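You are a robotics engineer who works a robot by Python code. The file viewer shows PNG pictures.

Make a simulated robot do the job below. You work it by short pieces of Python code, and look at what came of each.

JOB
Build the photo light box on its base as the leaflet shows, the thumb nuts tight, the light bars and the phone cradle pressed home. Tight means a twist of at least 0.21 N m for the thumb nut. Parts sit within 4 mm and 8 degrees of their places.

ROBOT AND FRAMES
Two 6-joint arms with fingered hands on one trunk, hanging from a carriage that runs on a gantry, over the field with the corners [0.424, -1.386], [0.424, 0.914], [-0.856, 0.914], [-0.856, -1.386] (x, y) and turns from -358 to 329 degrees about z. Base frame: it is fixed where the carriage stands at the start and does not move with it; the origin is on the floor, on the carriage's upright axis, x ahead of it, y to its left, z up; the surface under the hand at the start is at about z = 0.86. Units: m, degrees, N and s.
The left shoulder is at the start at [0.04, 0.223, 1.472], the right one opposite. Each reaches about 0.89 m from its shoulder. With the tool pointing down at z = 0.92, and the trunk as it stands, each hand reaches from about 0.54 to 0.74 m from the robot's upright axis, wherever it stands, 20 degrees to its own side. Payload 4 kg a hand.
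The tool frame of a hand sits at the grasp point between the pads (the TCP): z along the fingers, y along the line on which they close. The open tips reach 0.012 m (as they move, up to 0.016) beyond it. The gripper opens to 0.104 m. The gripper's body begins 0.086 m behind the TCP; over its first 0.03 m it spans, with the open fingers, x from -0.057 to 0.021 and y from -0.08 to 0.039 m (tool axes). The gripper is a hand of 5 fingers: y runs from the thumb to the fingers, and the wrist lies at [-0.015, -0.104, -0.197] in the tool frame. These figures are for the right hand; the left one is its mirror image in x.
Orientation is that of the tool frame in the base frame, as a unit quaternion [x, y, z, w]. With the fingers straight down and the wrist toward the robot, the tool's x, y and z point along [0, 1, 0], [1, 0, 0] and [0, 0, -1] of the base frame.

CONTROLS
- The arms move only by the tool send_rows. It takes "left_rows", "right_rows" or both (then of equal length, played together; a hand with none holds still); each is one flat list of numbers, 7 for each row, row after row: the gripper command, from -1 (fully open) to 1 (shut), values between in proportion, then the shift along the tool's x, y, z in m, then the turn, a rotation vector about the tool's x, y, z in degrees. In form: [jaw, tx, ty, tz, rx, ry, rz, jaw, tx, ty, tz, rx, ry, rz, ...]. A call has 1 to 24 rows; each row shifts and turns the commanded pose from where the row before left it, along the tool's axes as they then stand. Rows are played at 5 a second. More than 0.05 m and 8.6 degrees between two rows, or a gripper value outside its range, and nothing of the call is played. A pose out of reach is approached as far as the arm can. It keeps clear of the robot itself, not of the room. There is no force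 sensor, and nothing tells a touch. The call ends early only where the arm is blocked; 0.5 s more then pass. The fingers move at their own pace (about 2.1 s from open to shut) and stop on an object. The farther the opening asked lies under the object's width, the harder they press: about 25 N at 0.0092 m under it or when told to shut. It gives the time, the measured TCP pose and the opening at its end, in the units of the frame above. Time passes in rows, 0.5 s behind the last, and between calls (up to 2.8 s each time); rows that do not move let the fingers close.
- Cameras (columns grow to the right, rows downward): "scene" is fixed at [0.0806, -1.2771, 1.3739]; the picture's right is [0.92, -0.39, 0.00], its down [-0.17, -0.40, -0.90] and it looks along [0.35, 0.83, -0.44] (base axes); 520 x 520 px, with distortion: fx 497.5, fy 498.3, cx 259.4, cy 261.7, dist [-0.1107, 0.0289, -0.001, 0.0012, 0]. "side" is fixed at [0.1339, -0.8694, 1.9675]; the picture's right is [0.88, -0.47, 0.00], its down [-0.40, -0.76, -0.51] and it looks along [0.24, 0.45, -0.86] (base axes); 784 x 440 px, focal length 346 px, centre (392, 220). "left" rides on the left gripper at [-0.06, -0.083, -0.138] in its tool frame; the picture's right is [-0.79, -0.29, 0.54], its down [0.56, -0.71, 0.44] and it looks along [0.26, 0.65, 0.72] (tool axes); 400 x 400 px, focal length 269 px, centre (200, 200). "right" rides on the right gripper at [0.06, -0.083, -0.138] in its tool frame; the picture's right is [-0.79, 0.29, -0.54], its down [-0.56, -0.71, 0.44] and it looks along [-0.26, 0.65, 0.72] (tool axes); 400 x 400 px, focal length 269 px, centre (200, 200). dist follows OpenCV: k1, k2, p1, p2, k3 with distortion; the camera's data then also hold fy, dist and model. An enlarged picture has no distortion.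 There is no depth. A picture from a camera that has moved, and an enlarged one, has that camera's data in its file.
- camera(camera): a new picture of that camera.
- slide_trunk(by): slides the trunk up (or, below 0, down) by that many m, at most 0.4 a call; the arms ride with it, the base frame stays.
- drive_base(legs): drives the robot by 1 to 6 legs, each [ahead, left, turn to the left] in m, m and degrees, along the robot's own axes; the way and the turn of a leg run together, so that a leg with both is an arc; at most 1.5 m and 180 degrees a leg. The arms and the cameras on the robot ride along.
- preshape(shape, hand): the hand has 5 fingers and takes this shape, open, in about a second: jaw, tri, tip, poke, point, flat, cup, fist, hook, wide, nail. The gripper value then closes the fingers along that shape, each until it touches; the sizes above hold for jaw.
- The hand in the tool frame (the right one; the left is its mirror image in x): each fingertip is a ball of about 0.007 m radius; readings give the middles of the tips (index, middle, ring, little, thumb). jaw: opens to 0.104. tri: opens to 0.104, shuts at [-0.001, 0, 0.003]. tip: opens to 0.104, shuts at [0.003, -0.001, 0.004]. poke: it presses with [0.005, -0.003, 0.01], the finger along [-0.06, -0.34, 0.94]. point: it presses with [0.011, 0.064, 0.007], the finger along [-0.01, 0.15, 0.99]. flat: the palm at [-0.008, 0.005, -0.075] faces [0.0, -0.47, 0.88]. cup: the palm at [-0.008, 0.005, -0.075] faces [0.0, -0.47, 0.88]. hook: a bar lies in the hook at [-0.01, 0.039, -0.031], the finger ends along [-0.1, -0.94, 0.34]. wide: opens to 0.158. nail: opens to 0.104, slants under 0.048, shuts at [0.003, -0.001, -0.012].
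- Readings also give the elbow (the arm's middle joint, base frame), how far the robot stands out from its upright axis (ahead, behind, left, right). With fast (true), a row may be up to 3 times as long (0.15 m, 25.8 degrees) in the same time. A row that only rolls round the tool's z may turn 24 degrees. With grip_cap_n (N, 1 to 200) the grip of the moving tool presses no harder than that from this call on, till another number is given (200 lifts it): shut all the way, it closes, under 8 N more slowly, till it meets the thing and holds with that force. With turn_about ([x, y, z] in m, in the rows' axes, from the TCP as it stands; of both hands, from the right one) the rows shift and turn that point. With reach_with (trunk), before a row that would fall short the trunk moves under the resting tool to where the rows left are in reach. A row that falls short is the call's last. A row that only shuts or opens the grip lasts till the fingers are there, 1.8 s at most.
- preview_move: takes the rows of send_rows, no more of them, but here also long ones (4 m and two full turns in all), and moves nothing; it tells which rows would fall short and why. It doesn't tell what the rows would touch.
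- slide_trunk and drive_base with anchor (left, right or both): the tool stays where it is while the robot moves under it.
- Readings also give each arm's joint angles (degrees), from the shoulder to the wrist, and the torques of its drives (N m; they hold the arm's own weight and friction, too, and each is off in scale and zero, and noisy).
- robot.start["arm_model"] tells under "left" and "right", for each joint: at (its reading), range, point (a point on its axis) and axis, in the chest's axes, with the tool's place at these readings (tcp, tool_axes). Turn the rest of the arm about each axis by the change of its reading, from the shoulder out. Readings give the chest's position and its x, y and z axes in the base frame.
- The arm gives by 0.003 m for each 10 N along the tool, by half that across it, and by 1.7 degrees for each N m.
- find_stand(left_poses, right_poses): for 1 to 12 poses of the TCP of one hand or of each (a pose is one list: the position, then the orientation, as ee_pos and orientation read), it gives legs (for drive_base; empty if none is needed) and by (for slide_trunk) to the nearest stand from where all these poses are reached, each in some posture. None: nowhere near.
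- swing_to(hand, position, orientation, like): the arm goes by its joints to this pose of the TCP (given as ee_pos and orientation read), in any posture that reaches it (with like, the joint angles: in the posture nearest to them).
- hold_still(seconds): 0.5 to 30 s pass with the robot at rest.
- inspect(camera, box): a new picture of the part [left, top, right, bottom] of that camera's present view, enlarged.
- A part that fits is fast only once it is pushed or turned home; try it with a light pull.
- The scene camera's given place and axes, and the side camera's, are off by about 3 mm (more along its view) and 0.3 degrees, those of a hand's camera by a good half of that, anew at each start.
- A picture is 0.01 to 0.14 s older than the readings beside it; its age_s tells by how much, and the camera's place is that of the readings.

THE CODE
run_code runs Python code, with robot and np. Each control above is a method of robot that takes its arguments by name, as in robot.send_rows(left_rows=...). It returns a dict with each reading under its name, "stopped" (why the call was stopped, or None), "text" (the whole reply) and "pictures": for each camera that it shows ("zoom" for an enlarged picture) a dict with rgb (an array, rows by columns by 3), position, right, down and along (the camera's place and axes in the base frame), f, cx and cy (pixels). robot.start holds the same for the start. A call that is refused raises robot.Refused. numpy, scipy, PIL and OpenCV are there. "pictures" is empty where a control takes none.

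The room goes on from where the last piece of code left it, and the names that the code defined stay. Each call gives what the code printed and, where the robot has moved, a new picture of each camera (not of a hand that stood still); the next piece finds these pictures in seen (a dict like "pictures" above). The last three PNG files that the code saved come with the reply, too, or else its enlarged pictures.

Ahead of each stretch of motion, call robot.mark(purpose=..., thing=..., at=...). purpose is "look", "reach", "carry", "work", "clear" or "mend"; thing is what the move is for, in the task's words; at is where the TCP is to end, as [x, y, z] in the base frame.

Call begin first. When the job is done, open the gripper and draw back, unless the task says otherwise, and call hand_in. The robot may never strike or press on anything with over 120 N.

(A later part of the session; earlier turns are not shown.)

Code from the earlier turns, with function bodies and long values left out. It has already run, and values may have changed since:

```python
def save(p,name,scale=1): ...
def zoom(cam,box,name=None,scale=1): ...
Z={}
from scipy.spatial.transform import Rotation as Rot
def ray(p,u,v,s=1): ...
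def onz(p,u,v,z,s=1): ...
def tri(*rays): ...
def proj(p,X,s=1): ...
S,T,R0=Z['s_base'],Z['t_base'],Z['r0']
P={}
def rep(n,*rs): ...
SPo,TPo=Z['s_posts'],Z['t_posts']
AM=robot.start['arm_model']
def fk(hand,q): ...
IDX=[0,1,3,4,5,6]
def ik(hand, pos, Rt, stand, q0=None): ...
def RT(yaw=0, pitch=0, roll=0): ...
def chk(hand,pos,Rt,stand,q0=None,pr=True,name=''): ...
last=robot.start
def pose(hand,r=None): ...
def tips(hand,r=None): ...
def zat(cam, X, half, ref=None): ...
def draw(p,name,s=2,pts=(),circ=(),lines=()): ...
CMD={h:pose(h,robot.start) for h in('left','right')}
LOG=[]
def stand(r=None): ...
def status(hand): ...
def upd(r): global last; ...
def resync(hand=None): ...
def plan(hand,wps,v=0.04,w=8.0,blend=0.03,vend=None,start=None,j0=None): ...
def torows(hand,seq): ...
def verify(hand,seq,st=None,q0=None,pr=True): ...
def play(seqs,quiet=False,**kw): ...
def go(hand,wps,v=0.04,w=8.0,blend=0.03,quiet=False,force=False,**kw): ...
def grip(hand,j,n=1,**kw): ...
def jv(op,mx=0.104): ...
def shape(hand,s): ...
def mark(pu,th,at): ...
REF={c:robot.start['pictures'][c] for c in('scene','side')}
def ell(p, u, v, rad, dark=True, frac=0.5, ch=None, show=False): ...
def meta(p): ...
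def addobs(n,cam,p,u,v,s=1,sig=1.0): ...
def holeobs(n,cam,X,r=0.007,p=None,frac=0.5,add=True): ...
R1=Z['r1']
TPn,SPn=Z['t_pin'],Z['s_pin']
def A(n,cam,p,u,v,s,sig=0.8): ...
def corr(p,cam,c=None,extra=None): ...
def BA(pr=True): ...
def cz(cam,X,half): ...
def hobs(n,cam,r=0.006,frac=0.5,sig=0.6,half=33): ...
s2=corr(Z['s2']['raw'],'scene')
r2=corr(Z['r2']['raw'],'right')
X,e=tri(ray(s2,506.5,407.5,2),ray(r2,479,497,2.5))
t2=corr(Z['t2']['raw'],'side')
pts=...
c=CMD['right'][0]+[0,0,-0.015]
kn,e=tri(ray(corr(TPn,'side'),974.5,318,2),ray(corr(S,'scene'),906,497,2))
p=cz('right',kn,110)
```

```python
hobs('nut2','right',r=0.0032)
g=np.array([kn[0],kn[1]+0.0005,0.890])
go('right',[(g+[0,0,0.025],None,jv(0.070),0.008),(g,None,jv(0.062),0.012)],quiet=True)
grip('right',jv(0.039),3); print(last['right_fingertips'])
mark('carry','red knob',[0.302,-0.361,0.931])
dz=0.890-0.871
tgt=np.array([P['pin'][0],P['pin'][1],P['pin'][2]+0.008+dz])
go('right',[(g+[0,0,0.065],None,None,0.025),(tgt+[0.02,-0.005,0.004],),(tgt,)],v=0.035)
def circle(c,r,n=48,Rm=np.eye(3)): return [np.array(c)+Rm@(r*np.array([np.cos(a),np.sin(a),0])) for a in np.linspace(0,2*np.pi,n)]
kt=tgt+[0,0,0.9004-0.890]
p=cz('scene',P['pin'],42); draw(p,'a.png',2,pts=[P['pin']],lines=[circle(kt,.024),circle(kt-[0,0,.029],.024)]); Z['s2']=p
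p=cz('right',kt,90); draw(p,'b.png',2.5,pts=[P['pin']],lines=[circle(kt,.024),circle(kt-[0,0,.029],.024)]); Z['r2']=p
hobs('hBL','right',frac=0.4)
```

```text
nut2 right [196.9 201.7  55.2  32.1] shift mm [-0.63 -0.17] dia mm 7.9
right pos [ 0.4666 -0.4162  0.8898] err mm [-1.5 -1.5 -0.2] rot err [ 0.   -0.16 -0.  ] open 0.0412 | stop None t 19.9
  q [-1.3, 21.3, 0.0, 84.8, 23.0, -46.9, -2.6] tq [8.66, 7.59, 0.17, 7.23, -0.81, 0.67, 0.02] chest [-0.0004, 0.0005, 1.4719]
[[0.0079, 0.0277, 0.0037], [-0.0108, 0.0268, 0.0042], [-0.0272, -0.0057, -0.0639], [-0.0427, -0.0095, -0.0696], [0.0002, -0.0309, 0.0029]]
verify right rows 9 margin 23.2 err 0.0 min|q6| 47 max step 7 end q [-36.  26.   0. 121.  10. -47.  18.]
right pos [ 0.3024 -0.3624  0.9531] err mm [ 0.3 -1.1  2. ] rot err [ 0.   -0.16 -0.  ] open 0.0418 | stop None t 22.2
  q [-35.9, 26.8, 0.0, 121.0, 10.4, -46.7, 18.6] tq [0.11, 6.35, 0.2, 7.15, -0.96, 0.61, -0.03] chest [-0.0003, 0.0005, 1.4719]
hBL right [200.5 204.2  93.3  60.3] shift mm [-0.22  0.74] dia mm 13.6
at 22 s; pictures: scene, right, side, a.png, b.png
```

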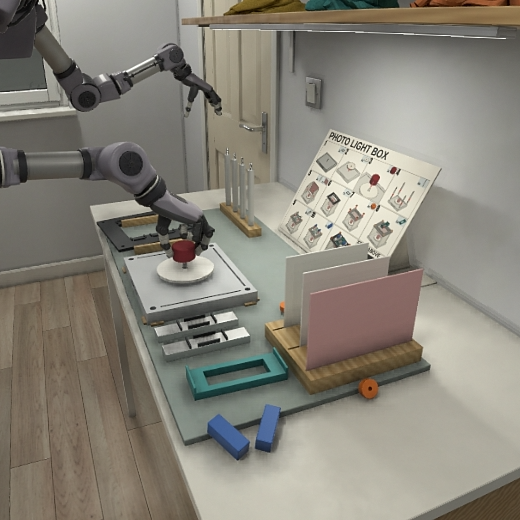

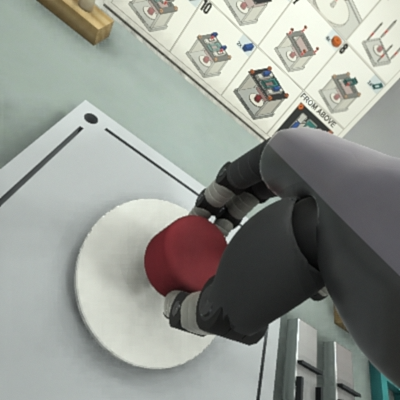

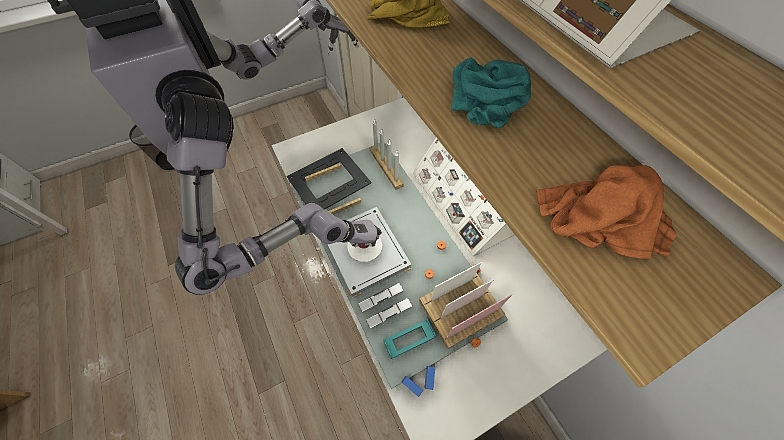

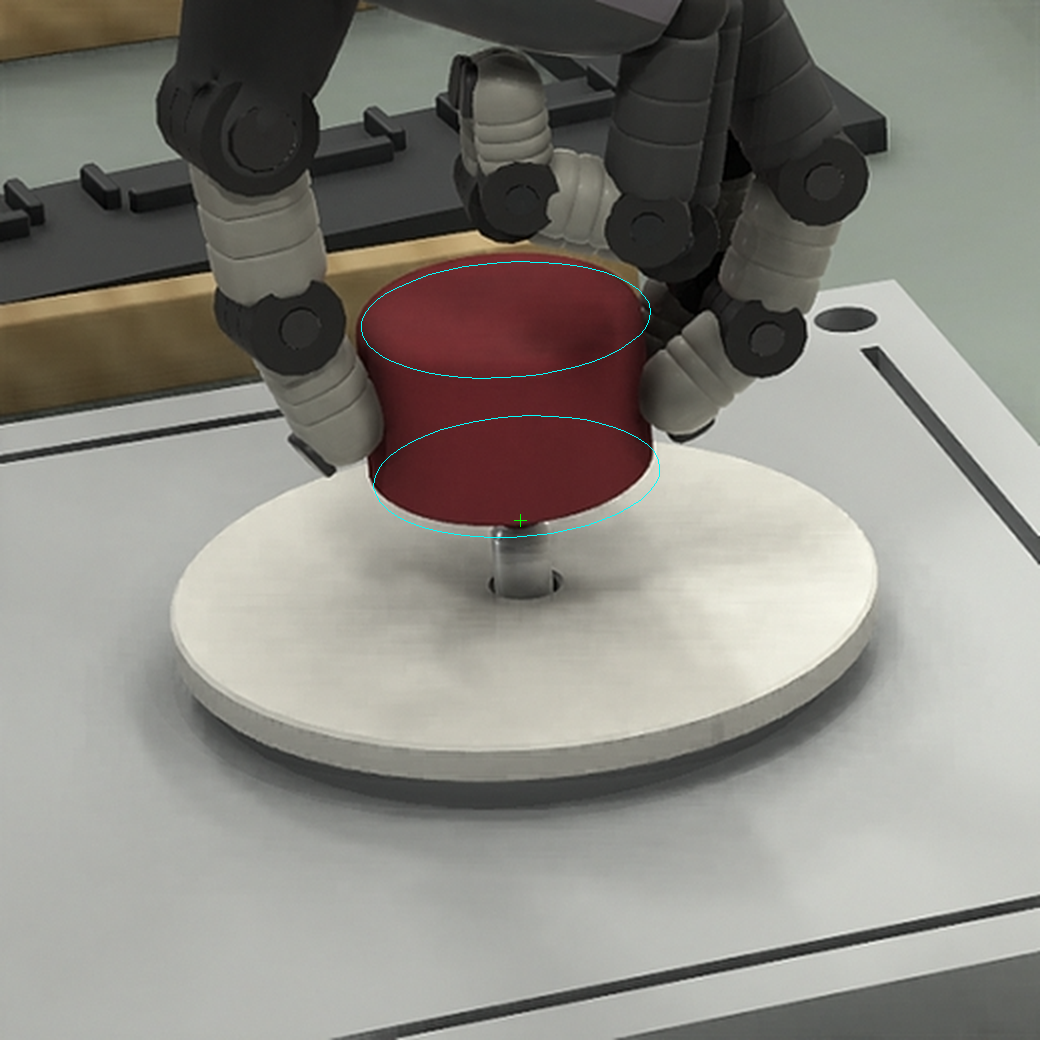

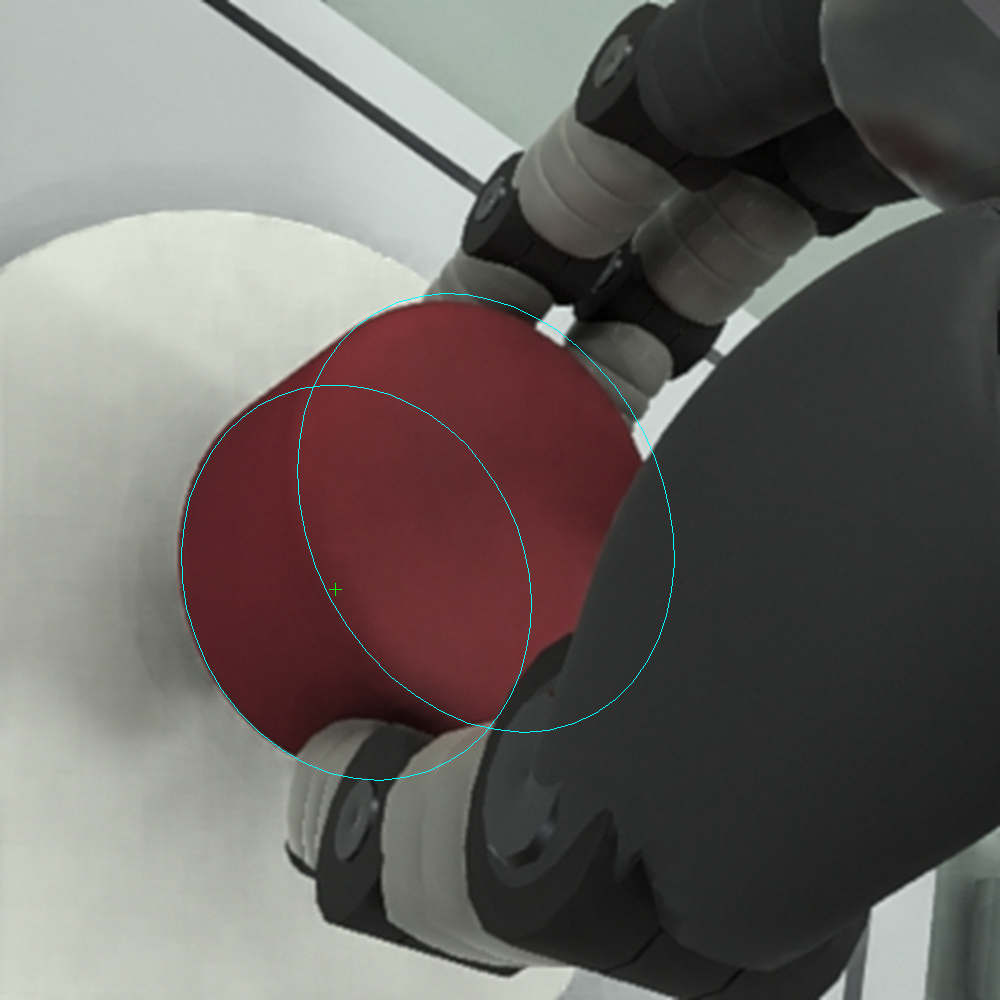

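```python
c=CMD['right'][0]+[0.0004,-0.001,0]
go('right',[(c+[0,0,-0.004],),(c+[0,0,-0.0215],)],v=0.005,blend=0.002)
kt=np.array([P['pin'][0],P['pin'][1],0.9125+0.029])
p=cz('scene',P['pin'],42); draw(p,'a.png',2,lines=[circle(kt,.024),circle(kt-[0,0,.029],.024)]); Z['s2']=p
```

```text
verify right rows 6 margin 23.6 err 0.0 min|q6| 45 max step 1 end q [-34.  24.   0. 117.  11. -45.  15.]
right pos [ 0.3018 -0.3642  0.9298] err mm [-0.7 -1.9  0.2] rot err [ 0.   -0.16 -0.  ] open 0.0413 | stop None t 23.9
  q [-34.4, 24.5, 0.0, 116.9, 10.9, -44.4, 15.5] tq [-0.71, 6.01, 0.25, 7.3, -1.0, 0.61, 0.03] chest [-0.0004, 0.0005, 1.4719]
at 24 s; pictures: scene, right, side, a.png
```

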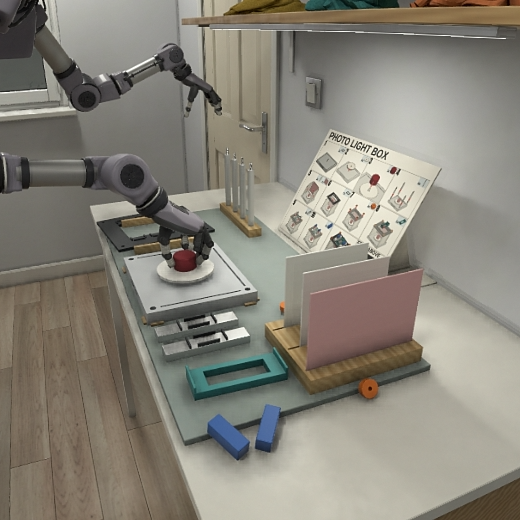

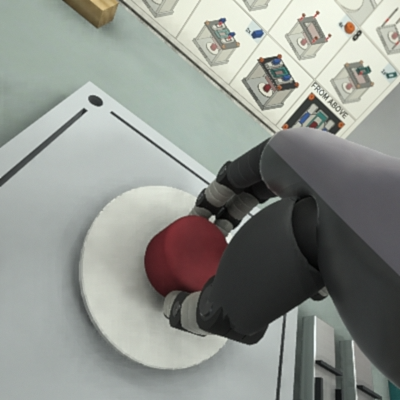

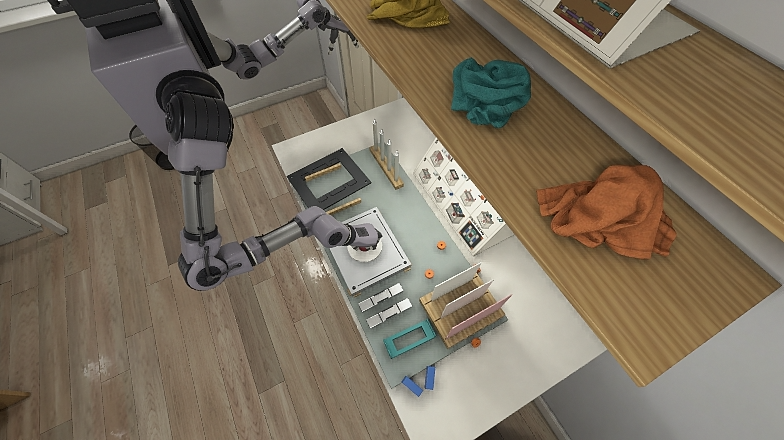

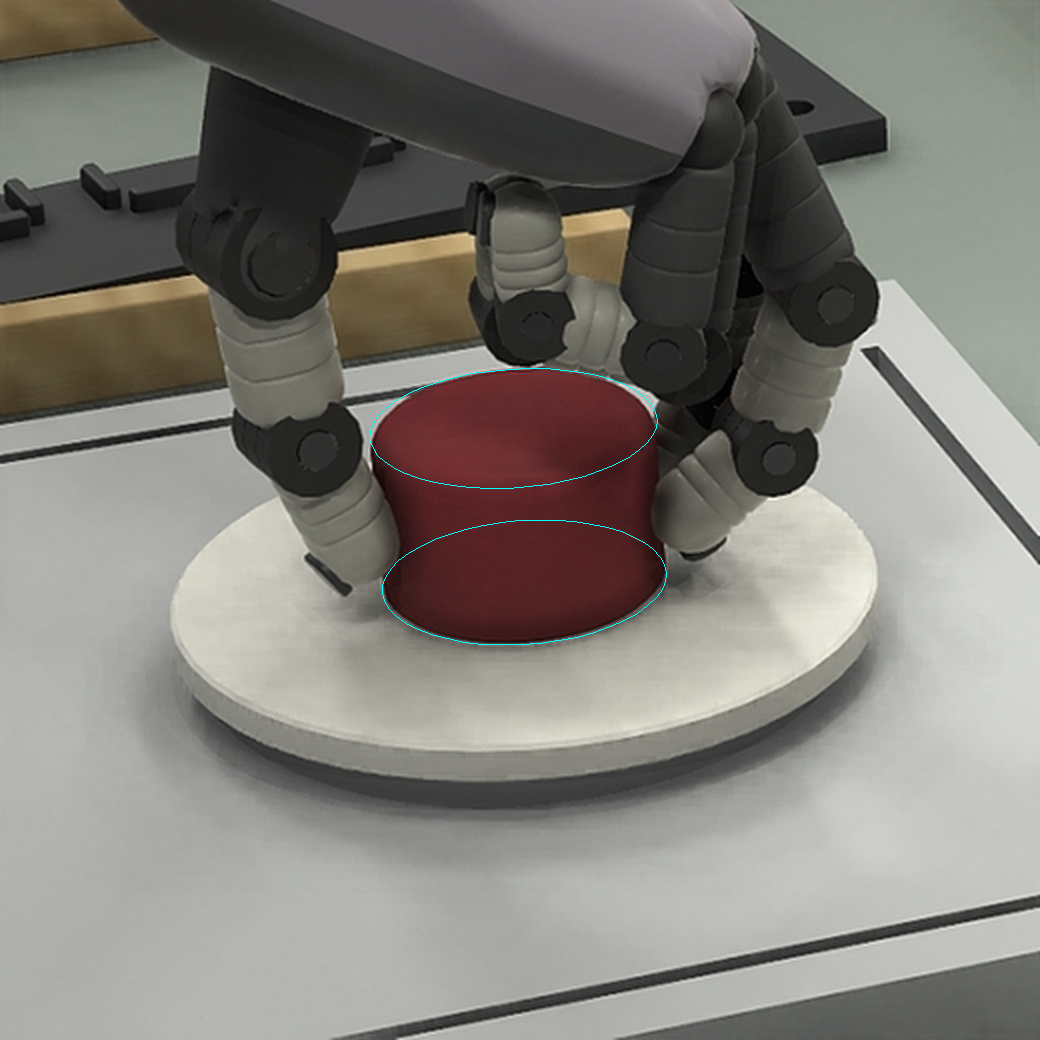

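```python
# remove the bias of my commanded-pose record
CMD['right']=(CMD['right'][0]+[0,-0.0008,0.0009],CMD['right'][1])
CMD['left']=(np.array(AM['left']['tcp'])+[-0.0004,0.0005,1.4719],RT())
def score(hand,items,st,pr=False):
    worst=999
    for n,p,Rms in items:
        best=(-999,None)
        for k,Rm in Rms:
            q,e,mg=chk(hand,p,Rm,st,pr=False); m=mg if e<0.01 else -e*100
            m=min(m,abs(q[5])-10)
            if m>best[0]: best=(m,k,q)
        if pr: print(n,round(best[0]),best[1],np.round(best[2]))
        worst=min(worst,best[0])
    return worst
yaws=lambda *a:[(y,RT(y)) for y in a]
items=[('post4',(.5355,.017,1.06),yaws(0)),('post4',(.5355,.017,1.03),yaws(0)),('hBR',(.397,-.477,1.035),yaws(0)),('hFR',(.207,-.477,1.07),yaws(0)),('hFL',(.207,-.247,1.07),yaws(0))]
import time
t=time.time()
res=[]
for x in(-0.1,-0.15,-0.2):
  for y in(0.08,0.13,0.18):
    for hd in(0,-10):
      for z in (1.472,):
        res.append((round(score('right',items,(x,y,hd,z)),1),x,y,hd,z))
print(sorted(res)[::-1][:8],time.time()-t)
print(last['chest axes'])
```

```text
[(np.float64(-2.7), -0.1, 0.18, -10, 1.472), (np.float64(-3.7), -0.15, 0.18, -10, 1.472), (np.float64(-8.0), -0.2, 0.18, 0, 1.472), (np.float64(-9.6), -0.2, 0.13, 0, 1.472), (np.float64(-11.0), -0.15, 0.13, -10, 1.472), (np.float64(-11.5), -0.2, 0.08, 0, 1.472), (np.float64(-16.3), -0.2, 0.13, -10, 1.472), (np.float64(-17.9), -0.15, 0.18, 0, 1.472)] 13.76538634300232
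[[1.0, 0.0, 0.0], [0.0, 1.0, 0.0], [0.0, 0.0, 1.0]]
at 24 s; pictures: none, as the robot has not moved
```

```python
_M={}
for h in AM:
    ax=np.array(AM[h]['axis']); ax[IDX]/=np.linalg.norm(ax[IDX],axis=1)[:,None]
    K=[np.array([[0,-a[2],a[1]],[a[2],0,-a[0]],[-a[1],a[0],0]]) for a in ax]
    _M[h]=(ax,np.array(AM[h]['point']),K,[k@k for k in K],np.array(AM[h]['at']),np.array(AM[h]['tcp']),Rot.from_matrix(np.array(AM[h]['tool_axes']).T).as_matrix(),np.array(AM[h]['range']))
I3=np.eye(3)
def fk2(hand,q):
    ax,pt,K,K2,at,tcp,R0,rg=_M[hand]; Rm=I3;t=np.zeros(3);pts=np.zeros((7,3));axs=np.zeros((7,3))
    for i in range(7):
        pts[i]=Rm@pt[i]+t
        if i==2: continue
        axs[i]=Rm@ax[i]; a=np.radians(q[i]-at[i]); Rn=Rm@(I3+np.sin(a)*K[i]+(1-np.cos(a))*K2[i]); t=pts[i]-Rn@pt[i]; Rm=Rn
    return Rm@tcp+t,Rm@R0,pts,axs
def rv(M):
    v=np.array([M[2,1]-M[1,2],M[0,2]-M[2,0],M[1,0]-M[0,1]])/2; s=np.linalg.norm(v); c=(np.trace(M)-1)/2
    return v*(np.arctan2(s,c)/s) if s>1e-9 else v
def Rz_(a):
    a=np.radians(a); return np.array([[np.cos(a),-np.sin(a),0],[np.sin(a),np.cos(a),0],[0,0,1.]])
def ik(hand,pos,Rt,stand,q0=None):
    Rz=Rz_(stand[2]); c=np.array([stand[0],stand[1],stand[3]]); p=Rz.T@(np.array(pos)-c); Rr=Rz.T@Rt; rg=_M[hand][7]
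    q=np.array([10,15,0,90,10,-60,0.]) if q0 is None else np.array(q0,float)
    for it in range(40):
        a,b,pts,axs=fk2(hand,q); e=np.r_[(p-a)*3,rv(Rr@b.T)]
        if np.linalg.norm(e)<1e-5: break
        J=np.vstack([np.cross(axs,a-pts).T*3,axs.T])[:,IDX]
        d=np.linalg.solve(J.T@J+1e-4*np.eye(6),J.T@e); m=np.abs(d).max()
        if m>.4: d*=.4/m
        q[IDX]+=np.degrees(d)
    err=np.linalg.norm(np.r_[(p-a)*10,e[3:]])
    viol=max(max(rg[i,0]-q[i],q[i]-rg[i,1]) for i in IDX)
    return q,err+max(0,viol)*0.02,pts@Rz.T+c
def score(hand,items,st,pr=False):
    worst=999
    for n,ps,Rms in items:
        best=(-999,None,None)
        for k,Rm in Rms:
            mm=999
            for p in ps:
                q,e,mg=chk(hand,p,Rm,st,pr=False); m=mg if (e<0.01 or mg<0) else -e*100
                mm=min(mm,m,abs(q[5])-10)
            if mm>best[0]: best=(mm,k,q)
        if pr: print(n,round(best[0]),best[1],np.round(best[2]),'elbow',np.round(ik(hand,ps[-1],dict(Rms)[best[1]],st)[2][3],2))
        worst=min(worst,best[0])
        if worst<0 and not pr: break
    return worst
Y=yaws(-40,-20,0,20)
items=[('post4',[(.5355,.017,1.07),(.5355,.017,1.03)],Y),('hFR',[(.207,-.477,1.07)],Y),('hBR',[(.397,-.477,1.035)],Y),('hFL',[(.207,-.247,1.07)],Y),('post1',[(.5355,-.156,1.03)],Y)]
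t=time.time();res=[]
for x in(-0.06,-0.1,-0.14,-0.18,-0.22):
  for y in(0.08,0.14,0.2,0.26):
    for hd in(10,0,-10,-20):
      for z in (1.472,1.53):
        res.append((round(float(score('right',items,(x,y,hd,z))),1),x,y,hd,z))
res.sort(reverse=True);print(res[:12],time.time()-t)
score('right',items,res[0][1:],True)
```

```text
[(17.7, -0.18, 0.2, 0, 1.472), (17.4, -0.14, 0.2, 0, 1.53), (16.6, -0.1, 0.2, 0, 1.53), (15.7, -0.1, 0.26, 0, 1.53), (12.9, -0.06, 0.26, -10, 1.53), (12.5, -0.1, 0.26, -10, 1.472), (12.4, -0.18, 0.14, 0, 1.53), (11.9, -0.06, 0.26, -10, 1.472), (11.0, -0.14, 0.14, 0, 1.53), (6.9, -0.14, 0.2, -10, 1.472), (6.8, -0.1, 0.2, -10, 1.53), (5.4, -0.06, 0.2, -10, 1.53)] 25.733441829681396
post4 18 20 [ 46.  -5.   0.  46.   8. -57. -20.] elbow [0.13 0.01 1.26]
hFR 36 20 [-15.  78.   0.  73. 115. -46. -55.] elbow [-0.13 -0.36  1.4 ]
hBR 36 -40 [ 40.  35.   0.  38.  15. -49.  18.] elbow [ 0.07 -0.22  1.28]
hFL 20 -40 [-17.  36.   0. 124.   4. -82.  59.] elbow [-0.19 -0.23  1.2 ]
post1 31 0 [ 47.   8.   0.  42.  10. -53.  -8.] elbow [ 0.13 -0.07  1.26]
at 24 s; pictures: none, as the robot has not moved
```

```python
def chestT(r): return np.array(r['chest position'],float),np.array(r['chest axes'],float).T
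def ride(r0,r1,skip=()):
    c0,M0=chestT(r0);c1,M1=chestT(r1); D=Rot.from_matrix(M1@M0.T).as_matrix()
    for h in CMD:
        if h not in skip: CMD[h]=(c1+D@(CMD[h][0]-c0),D@CMD[h][1])
def drive(x,y,hd,via=(),**kw):
    r0=last; s=list(stand()[:3]); legs=[]
    for tx,ty,th in list(via)+[(x,y,hd)]:
        d=Rz_(-s[2])@np.array([tx-s[0],ty-s[1],0]); t=np.radians(th-s[2])
        if abs(t)>1e-3:
            Vm=np.array([[np.sin(t),-(1-np.cos(t))],[1-np.cos(t),np.sin(t)]])/t; d=np.linalg.solve(Vm,d[:2])
        legs.append([float(d[0]),float(d[1]),float(th-s[2])]); s=[tx,ty,th]
    r=upd(robot.drive_base(legs=legs,**kw)); a=kw.get('anchor'); ride(r0,r,skip=('left','right') if a=='both' else (a,))
    print('stand',np.round(stand(),4),r['chest axes'],r['robot x, y, heading']); status('left');status('right'); return r
c=CMD['right'][0]
mark('clear','red knob',c+[0,0,0.06])
grip('right',jv(0.062),2,quiet=True)
go('right',[(c+[0,0,0.035],None,jv(0.062),0.02),(c+[0.05,0.0,0.08],None,jv(0.05))],quiet=True)
mark('reach','first post',[0.5355,-0.156,1.032])
drive(-0.18,0.2,0)
```

```text
stand [-0.1794  0.196   0.0802  1.4722] [[1.0, 0.0014, -0.0001], [-0.0014, 1.0, 0.0], [0.0001, 0.0, 1.0]] [-0.1787, 0.1982, 0.1]
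left pos [0.4126 0.6213 1.0947] err mm [ 0.1 -0.1  0.5] rot err [0.09 0.08 0.  ] open 0.1035 | stop None t 29.0
  q [23.6, 24.1, 0.0, 89.4, 24.2, -76.0, -0.2] tq [14.24, 6.42, -1.34, 9.03, -0.72, 0.54, 0.08] chest [-0.1794, 0.196, 1.4722]
right pos [ 0.1729 -0.1675  1.0117] err mm [-1.1 -0.2  0.9] rot err [ 0.01 -0.17  0.08] open 0.0495 | stop None t 29.0
  q [-27.9, 32.2, 0.0, 126.7, 15.3, -59.3, 21.7] tq [2.26, 7.48, 0.22, 7.14, -1.08, 0.71, 0.03] chest [-0.1794, 0.196, 1.4722]
at 29 s; pictures: scene, right, left, side
```

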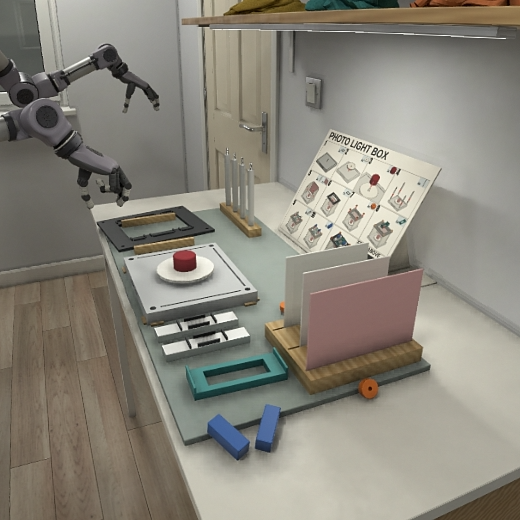

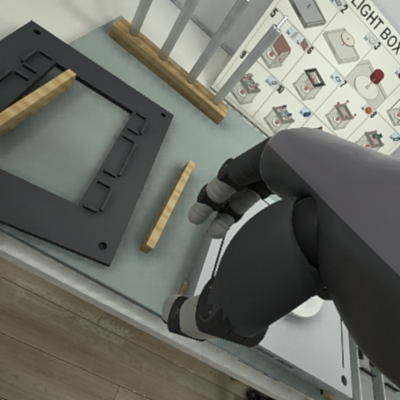

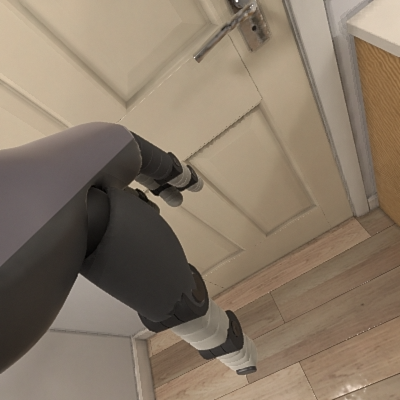

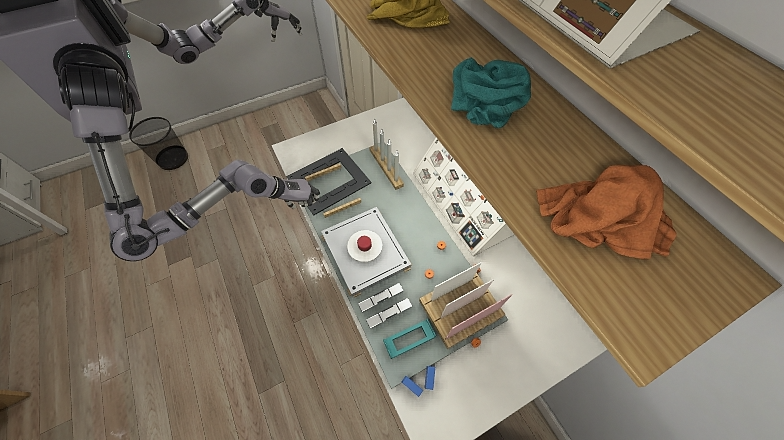

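```python
# nominal mounts from the pictures so far
def mount(h,pics):
    ps=[];Rs=[]
    for m,(tp_,Rt) in pics:
        ps.append(Rt.T@(m['position']-tp_)); Rs.append(Rt.T@np.array([m['right'],m['down'],m['along']]).T)
    print(np.array(ps)); print(np.degrees((Rot.from_matrix(Rs)*Rot.from_matrix(Rs[0]).inv()).as_rotvec()))
    return np.mean(ps,0),Rot.from_matrix(Rs).mean().as_matrix()
MNT={h:mount(h,[(robot.start['pictures'][h],pose(h,robot.start)),(seen[h],pose(h))]) for h in('left','right')}
print(MNT)
```

```text
[[-0.0597 -0.0849 -0.1378]
 [-0.0601 -0.0843 -0.1375]]
[[ 0.      0.      0.    ]
 [ 0.0005 -0.0363  0.0173]]
[[ 0.0593 -0.0826 -0.141 ]
 [ 0.0608 -0.0815 -0.1396]]
[[ 0.      0.      0.    ]
 [-0.1086  0.0856  0.0495]]
{'left': (array([-0.0599, -0.0846, -0.1376]), array([[-0.7895,  0.5574,  0.2568],
       [-0.2872, -0.7053,  0.6481],
       [ 0.5424,  0.438 ,  0.7169]])), 'right': (array([ 0.0601, -0.0821, -0.1403]), array([[-0.7887, -0.5579, -0.2582],
       [ 0.2902, -0.7081,  0.6437],
       [-0.5419,  0.4328,  0.7204]]))}
at 29 s; pictures: none, as the robot has not moved
```

```python
c0=np.array([-0.0004,0.0005,1.4719])
_=mount('right',[(robot.start['pictures']['right'],(np.array(AM['right']['tcp'])+c0,RT())),(seen['right'],CMD['right']),(R1,(np.array([0.514,-0.2658,0.9359]),RT()))])
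_=mount('left',[(robot.start['pictures']['left'],(np.array(AM['left']['tcp'])+c0,RT())),(seen['left'],CMD['left'])])
for r in LOG[-12:]:
    a,b,_,_=fk2('right',np.array(r['right_joint angles'])); c,M=chestT(r); print(M@a+c-np.array(r['right_ee_pos']), r['right_ee_pos'])
```

```text
[[ 0.0595 -0.0824 -0.1398]
 [ 0.0605 -0.0831 -0.1403]
 [ 0.0609 -0.0836 -0.1386]]
[[ 0.      0.      0.    ]
 [-0.1143  0.0913 -0.0326]
 [-0.0553  0.0544 -0.0602]]
[[-0.06   -0.0836 -0.1387]
 [-0.0604 -0.084  -0.138 ]]
[[ 0.      0.      0.    ]
 [-0.0053 -0.0306  0.0165]]
[ 0.0001  0.0003 -0.0002] [0.299, -0.364, 0.9238]
[-0.0009  0.0007  0.0002] [0.2996, -0.3644, 0.9086]
[-0.0017  0.0006 -0.0005] [0.3007, -0.3653, 0.9097]
[-0.0012  0.0005  0.0011] [0.4681, -0.4165, 0.9449]
[-0.002   0.0008  0.0001] [0.4679, -0.4163, 0.9452]
[0.0016 0.0003 0.0012] [0.4665, -0.4161, 0.8893]
[0.0015 0.0001 0.0008] [0.4666, -0.4162, 0.8898]
[-0.0007  0.0004 -0.0008] [0.3024, -0.3624, 0.9531]
[0.0003 0.0005 0.0008] [0.3018, -0.3642, 0.9298]
[0.0004 0.0006 0.001 ] [0.3017, -0.3643, 0.9296]
[ 0.0002  0.0007 -0.0007] [0.3514, -0.3643, 1.0135]
[-0.0004 -0.0001  0.001 ] [0.1729, -0.1675, 1.0117]
at 29 s; pictures: none, as the robot has not moved
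```

```python
Mr=MNT['right'][1]; Ml=np.diag([-1,1,1])@Mr@np.diag([-1,1,1])
Mr=Rot.from_matrix([Mr,np.diag([-1,1,1])@MNT['left'][1]@np.diag([-1,1,1])]).mean().as_matrix(); Ml=np.diag([-1,1,1])@Mr@np.diag([-1,1,1])
MNT={'right':(np.array([0.060,-0.083,-0.1385]),Mr),'left':(np.array([-0.060,-0.083,-0.1385]),Ml)}
DIFF=[]
def smooth(p,cam,wc=0.7):
    if cam not in MNT or wc==0: return p
    tp_,Rt=CMD[cam]; pos=tp_+Rt@MNT[cam][0]; M=Rt@MNT[cam][1]; M0=np.array([p['right'],p['down'],p['along']]).T
    d=Rot.from_matrix(M0.T@M).as_rotvec(); DIFF.append((cam,last['clock'],p['position']-pos,np.degrees(M0@d)))
    q=dict(p); q['position']=p['position']+(pos-p['position'])*wc; q['right'],q['down'],q['along']=(Rot.from_matrix(M0).as_matrix()@Rot.from_rotvec(d*wc).as_matrix()).T
    return q
def cz(cam,X,half,wc=0.7):
    ref=REF.get(cam) or robot.camera(camera=cam)['pictures'][cam]
    p=smooth(zat(cam,X,half,corr(ref,cam)),cam,wc); q=corr(p,cam); q['raw']=meta(p); return q
for n,r_ in(('f4',.0045),('f3',.0045),('hFR',.0065)):
    p,e=hobs(n,'right',r=r_,frac=0.45)
print(DIFF[-1])
p=cz('right',(0.5355,-0.13,0.97),70); Z['r2']=p; draw(p,'a.png',2.5,pts=[P['post1'],P['prk1'],P['prk2']])
```

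```text
f4 right [199.8 194.6  51.5  50.4] shift mm [-0.41  0.1 ] dia mm 8.6
f3 right [196.5 201.4  35.9  21.4] shift mm [-0.4   1.19] dia mm 9.1
hFR right [200.3 282.   69.7  32.3] shift mm [-1.57  0.33] dia mm 15.0
('right', 29.0, array([-0.0001,  0.0005,  0.0018]), array([-0.0025,  0.0478, -0.0466]))
at 29 s; pictures: a.png
```

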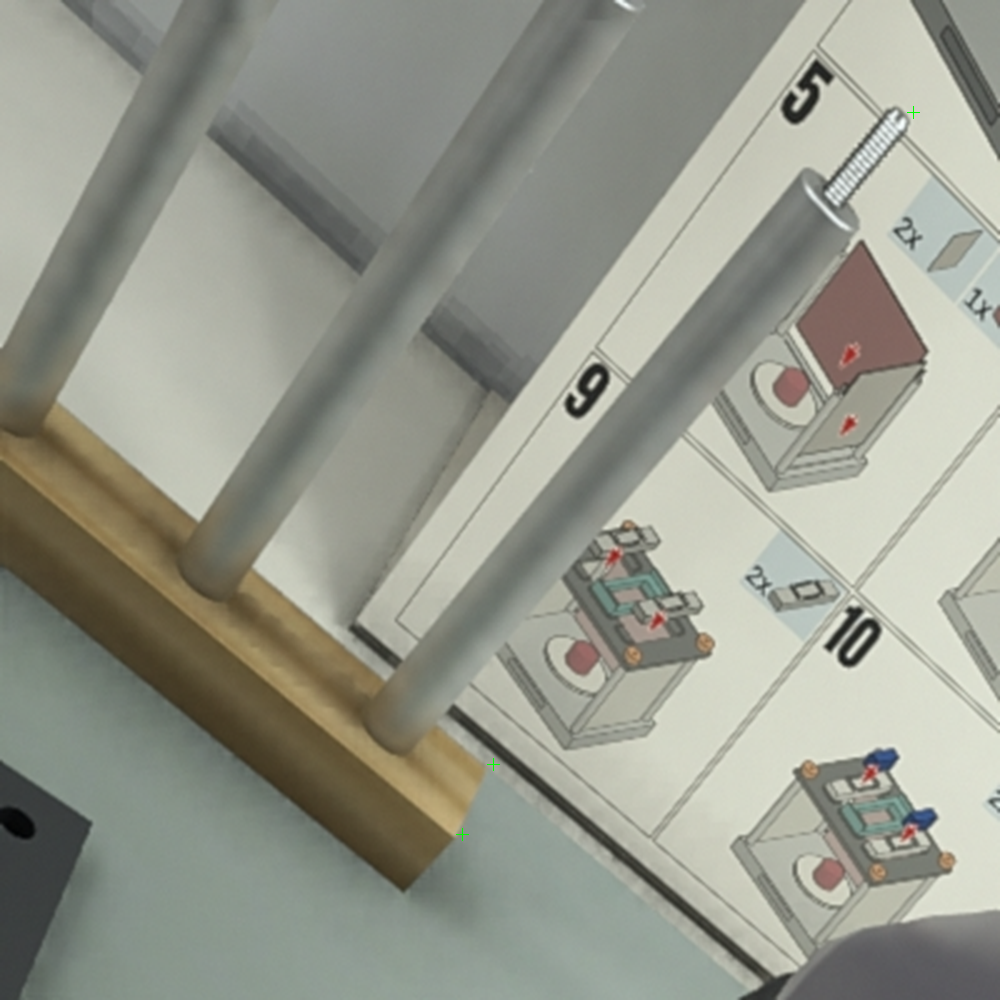

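```python
rw=Z['r2']['raw']
A('post1','right',rw,900,113,2.5,1.5);A('prk1','right',rw,455,836,2.5,1.5);A('prk2','right',rw,487,767,2.5,1.5)
A('post1s','right',rw,831,201,2.5,1.5);A('post1s','scene',SPo,595.5,453,2,1);A('post1s','side',TPo,760.5,321,2,1)
BA(['post1','post2','post3','post4','post1s','hBR','hBL','hFL','hFR','pin','f4'])
ZS=P['post1s'][2]
g=np.array([P['post1'][0],P['post1'][1],ZS-0.010])
go('right',[(g+[-0.10,0,0.06],),(g+[0,0,0.055],RT(0),jv(0.04))],v=0.045)
p=cz('right',P['post1s'],100); Z['r2']=p; draw(p,'a.png',2.5,pts=[P['post1'],P['post1s']])
p=cz('scene',P['post1s'],42); Z['s2']=p; draw(p,'b.png',2,circ=[(t,.007) for t in tips('right')])
```

```text
scene [-1.7  0.9 -3. ] [ 0.2   0.11 -0.08]
side [ 0.7 -1.  -3.4] [-0.15  0.1  -0.12]
right [-0.3 -0.2  1.6] [ 0.04  0.05 -0.06]
left [0. 0. 0.] [-0.  0.  0.]
big res []
f4 [ 0.2069 -0.1261  0.8793] [2.  1.7 2.2]
hBL [ 0.3973 -0.2474  0.8972] [2.  1.8 2.1]
hBR [ 0.3972 -0.4771  0.8973] [1.9 1.7 2. ]
hFL [ 0.2077 -0.2476  0.8973] [1.9 1.8 2.1]
hFR [ 0.2075 -0.4771  0.8973] [1.8 1.6 2. ]
pin [ 0.3027 -0.3617  0.9232] [1.9 1.6 2. ]
post1 [ 0.5371 -0.1543  1.0605] [2.  1.8 2.1]
post1s [ 0.5371 -0.1544  1.0427] [2.1 1.9 2.1]
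post2 [ 0.5366 -0.0976  1.0607] [2.1 2.2 2.1]
post3 [ 0.5367 -0.0398  1.0607] [2.2 2.3 2.1]
post4 [0.5367 0.018  1.0606] [2.2 2.4 2.1]
verify right rows 10 margin 19.0 err 0.0 min|q6| 63 max step 15 end q [ 47.   8.   0.  54.   9. -64.  -5.]
right pos [ 0.5358 -0.154   1.0912] err mm [-1.3  0.3  3.5] rot err [-0.    0.    0.16] open 0.0399 | stop None t 31.6
  q [46.5, 8.5, 0.0, 54.7, 9.4, -64.7, -5.5] tq [21.27, 2.68, 0.13, 8.25, -0.87, 0.8, 0.06] chest [-0.1797, 0.1964, 1.4722]
at 32 s; pictures: scene, right, side, a.png, b.png
```

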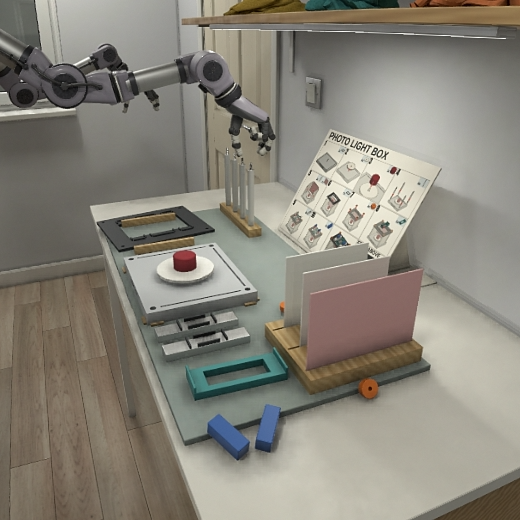

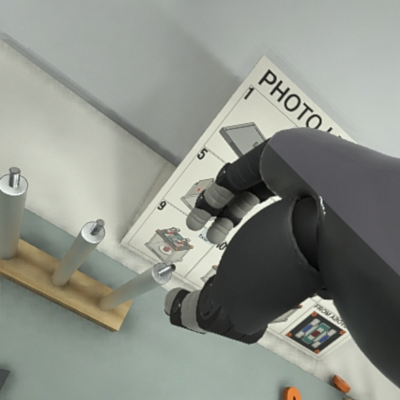

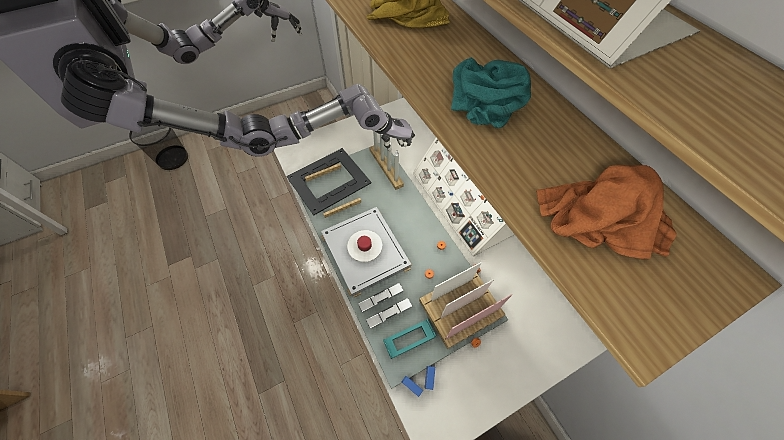

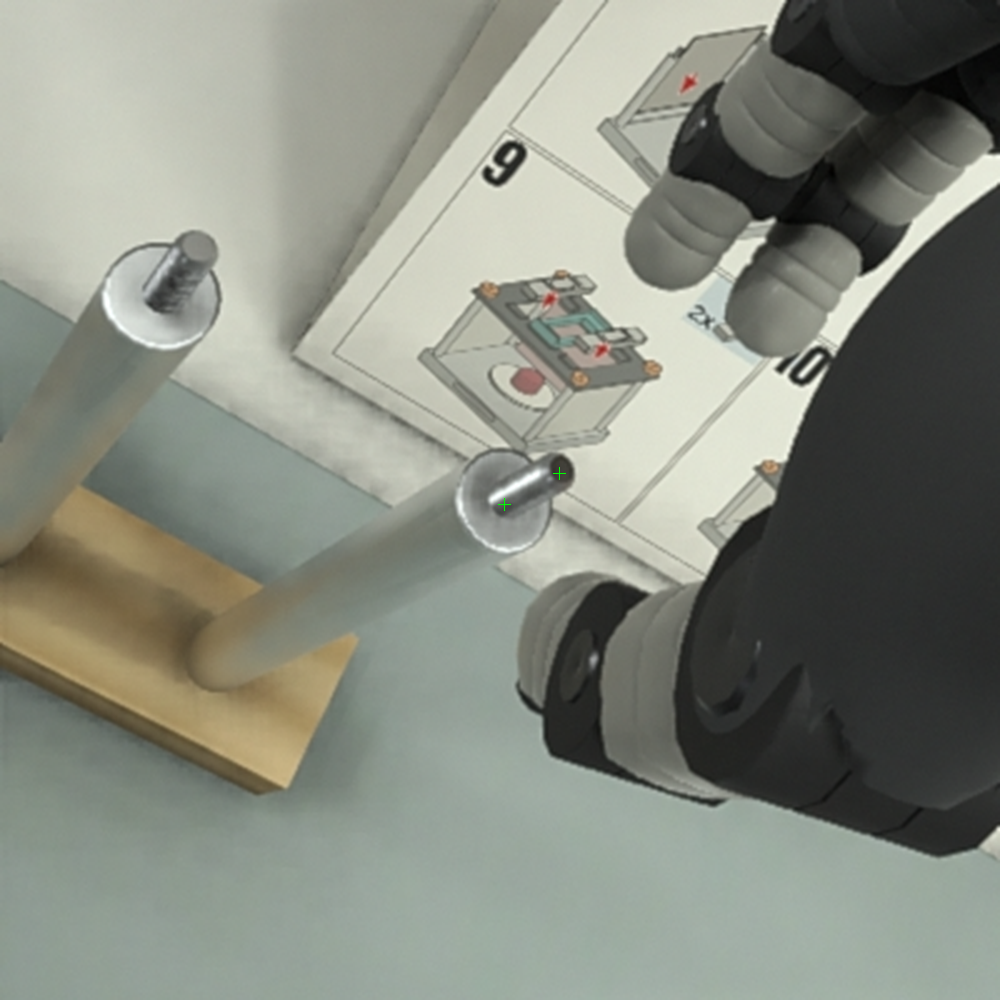

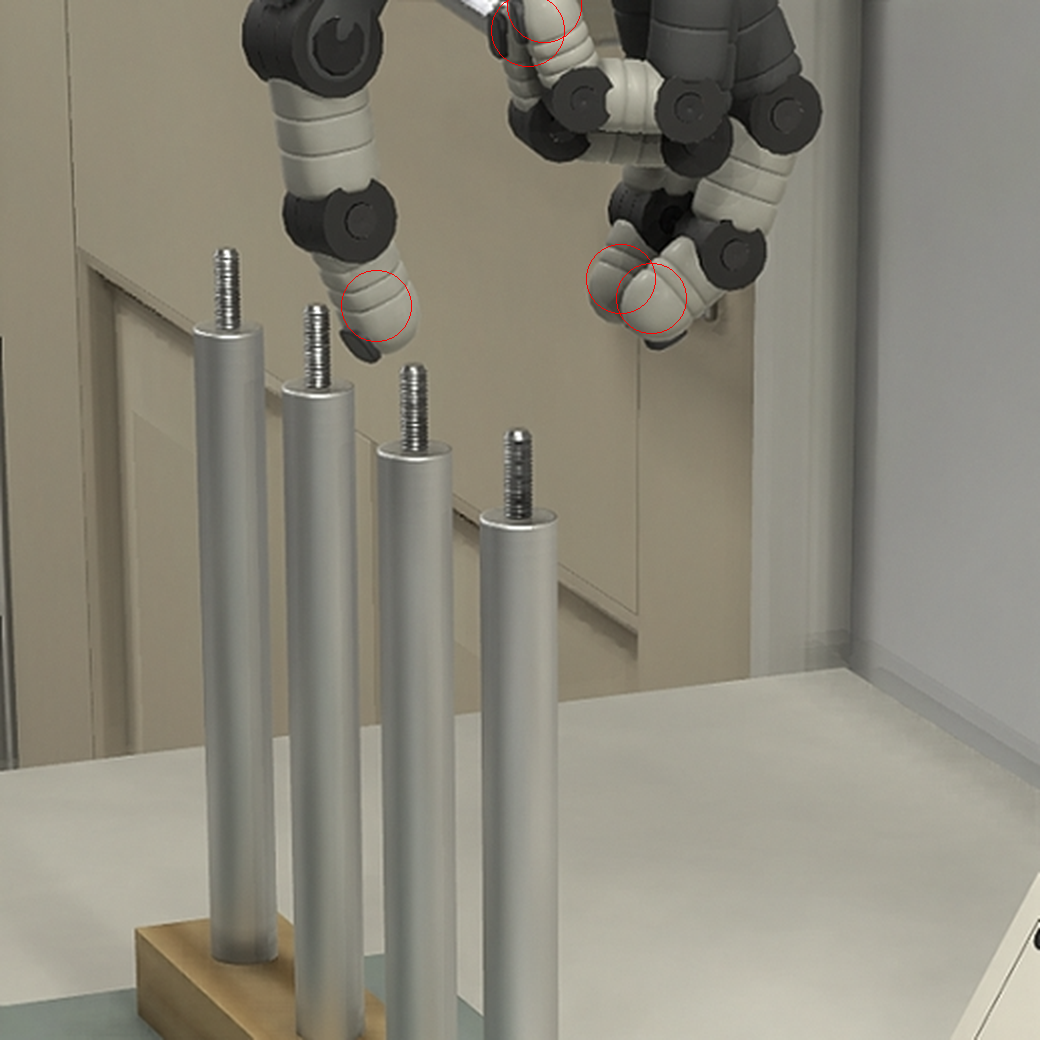

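```python
rw=Z['r2']['raw']
A('post1','right',rw,561,471,2.5,1.5);A('post1s','right',rw,504,500.5,2.5,1.5);A('post2','right',rw,197,248,2.5,1.5);A('prk1','right',rw,288,787,2.5,1.5);A('prk2','right',rw,358,638,2.5,1.5)
g=np.array([P['post1'][0],P['post1'][1]+0.001,ZS-0.010])
go('right',[(g,None,jv(0.030))],v=0.02,quiet=True)
grip('right',jv(0.003),3); print(last['right_fingertips'])
mark('carry','first post',[P['hBR'][0],P['hBR'][1],g[2]+0.005])
go('right',[(g+[0,0,0.038],)],v=0.012)
p=cz('scene',(g[0],g[1],0.99),55); Z['s2']=p; draw(p,'a.png',2)
p=cz('right',(g[0],g[1],1.0),100); Z['r2']=p; draw(p,'b.png',2.5)
```

```text
right pos [ 0.5359 -0.1519  1.0336] err mm [-1.2  1.4  0.9] rot err [ 0.   -0.16  0.16] open 0.0095 | stop None t 35.0
  q [46.6, 7.8, 0.0, 44.4, 9.5, -54.5, -6.9] tq [21.54, 2.85, 0.39, 8.41, -0.83, 0.69, 0.02] chest [-0.1797, 0.1964, 1.4722]
[[0.0058, 0.0107, 0.0041], [-0.0101, 0.0096, 0.0032], [-0.0266, -0.0055, -0.0638], [-0.0421, -0.0096, -0.0683], [-0.0006, -0.0115, 0.0014]]
verify right rows 5 margin 30.9 err 0.0 min|q6| 54 max step 2 end q [ 47.   8.   0.  51.   9. -61.  -6.]
right pos [ 0.5357 -0.1532  1.0726] err mm [-1.4  0.1  1.9] rot err [ 0.   -0.16  0.16] open 0.0093 | stop None t 36.5
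  q [46.3, 8.3, 0.0, 51.6, 9.4, -61.4, -5.9] tq [22.35, 3.39, 0.27, 8.87, -0.79, 0.7, 0.03] chest [-0.1797, 0.1964, 1.4722]
at 36 s; pictures: scene, right, side, a.png, b.png
```

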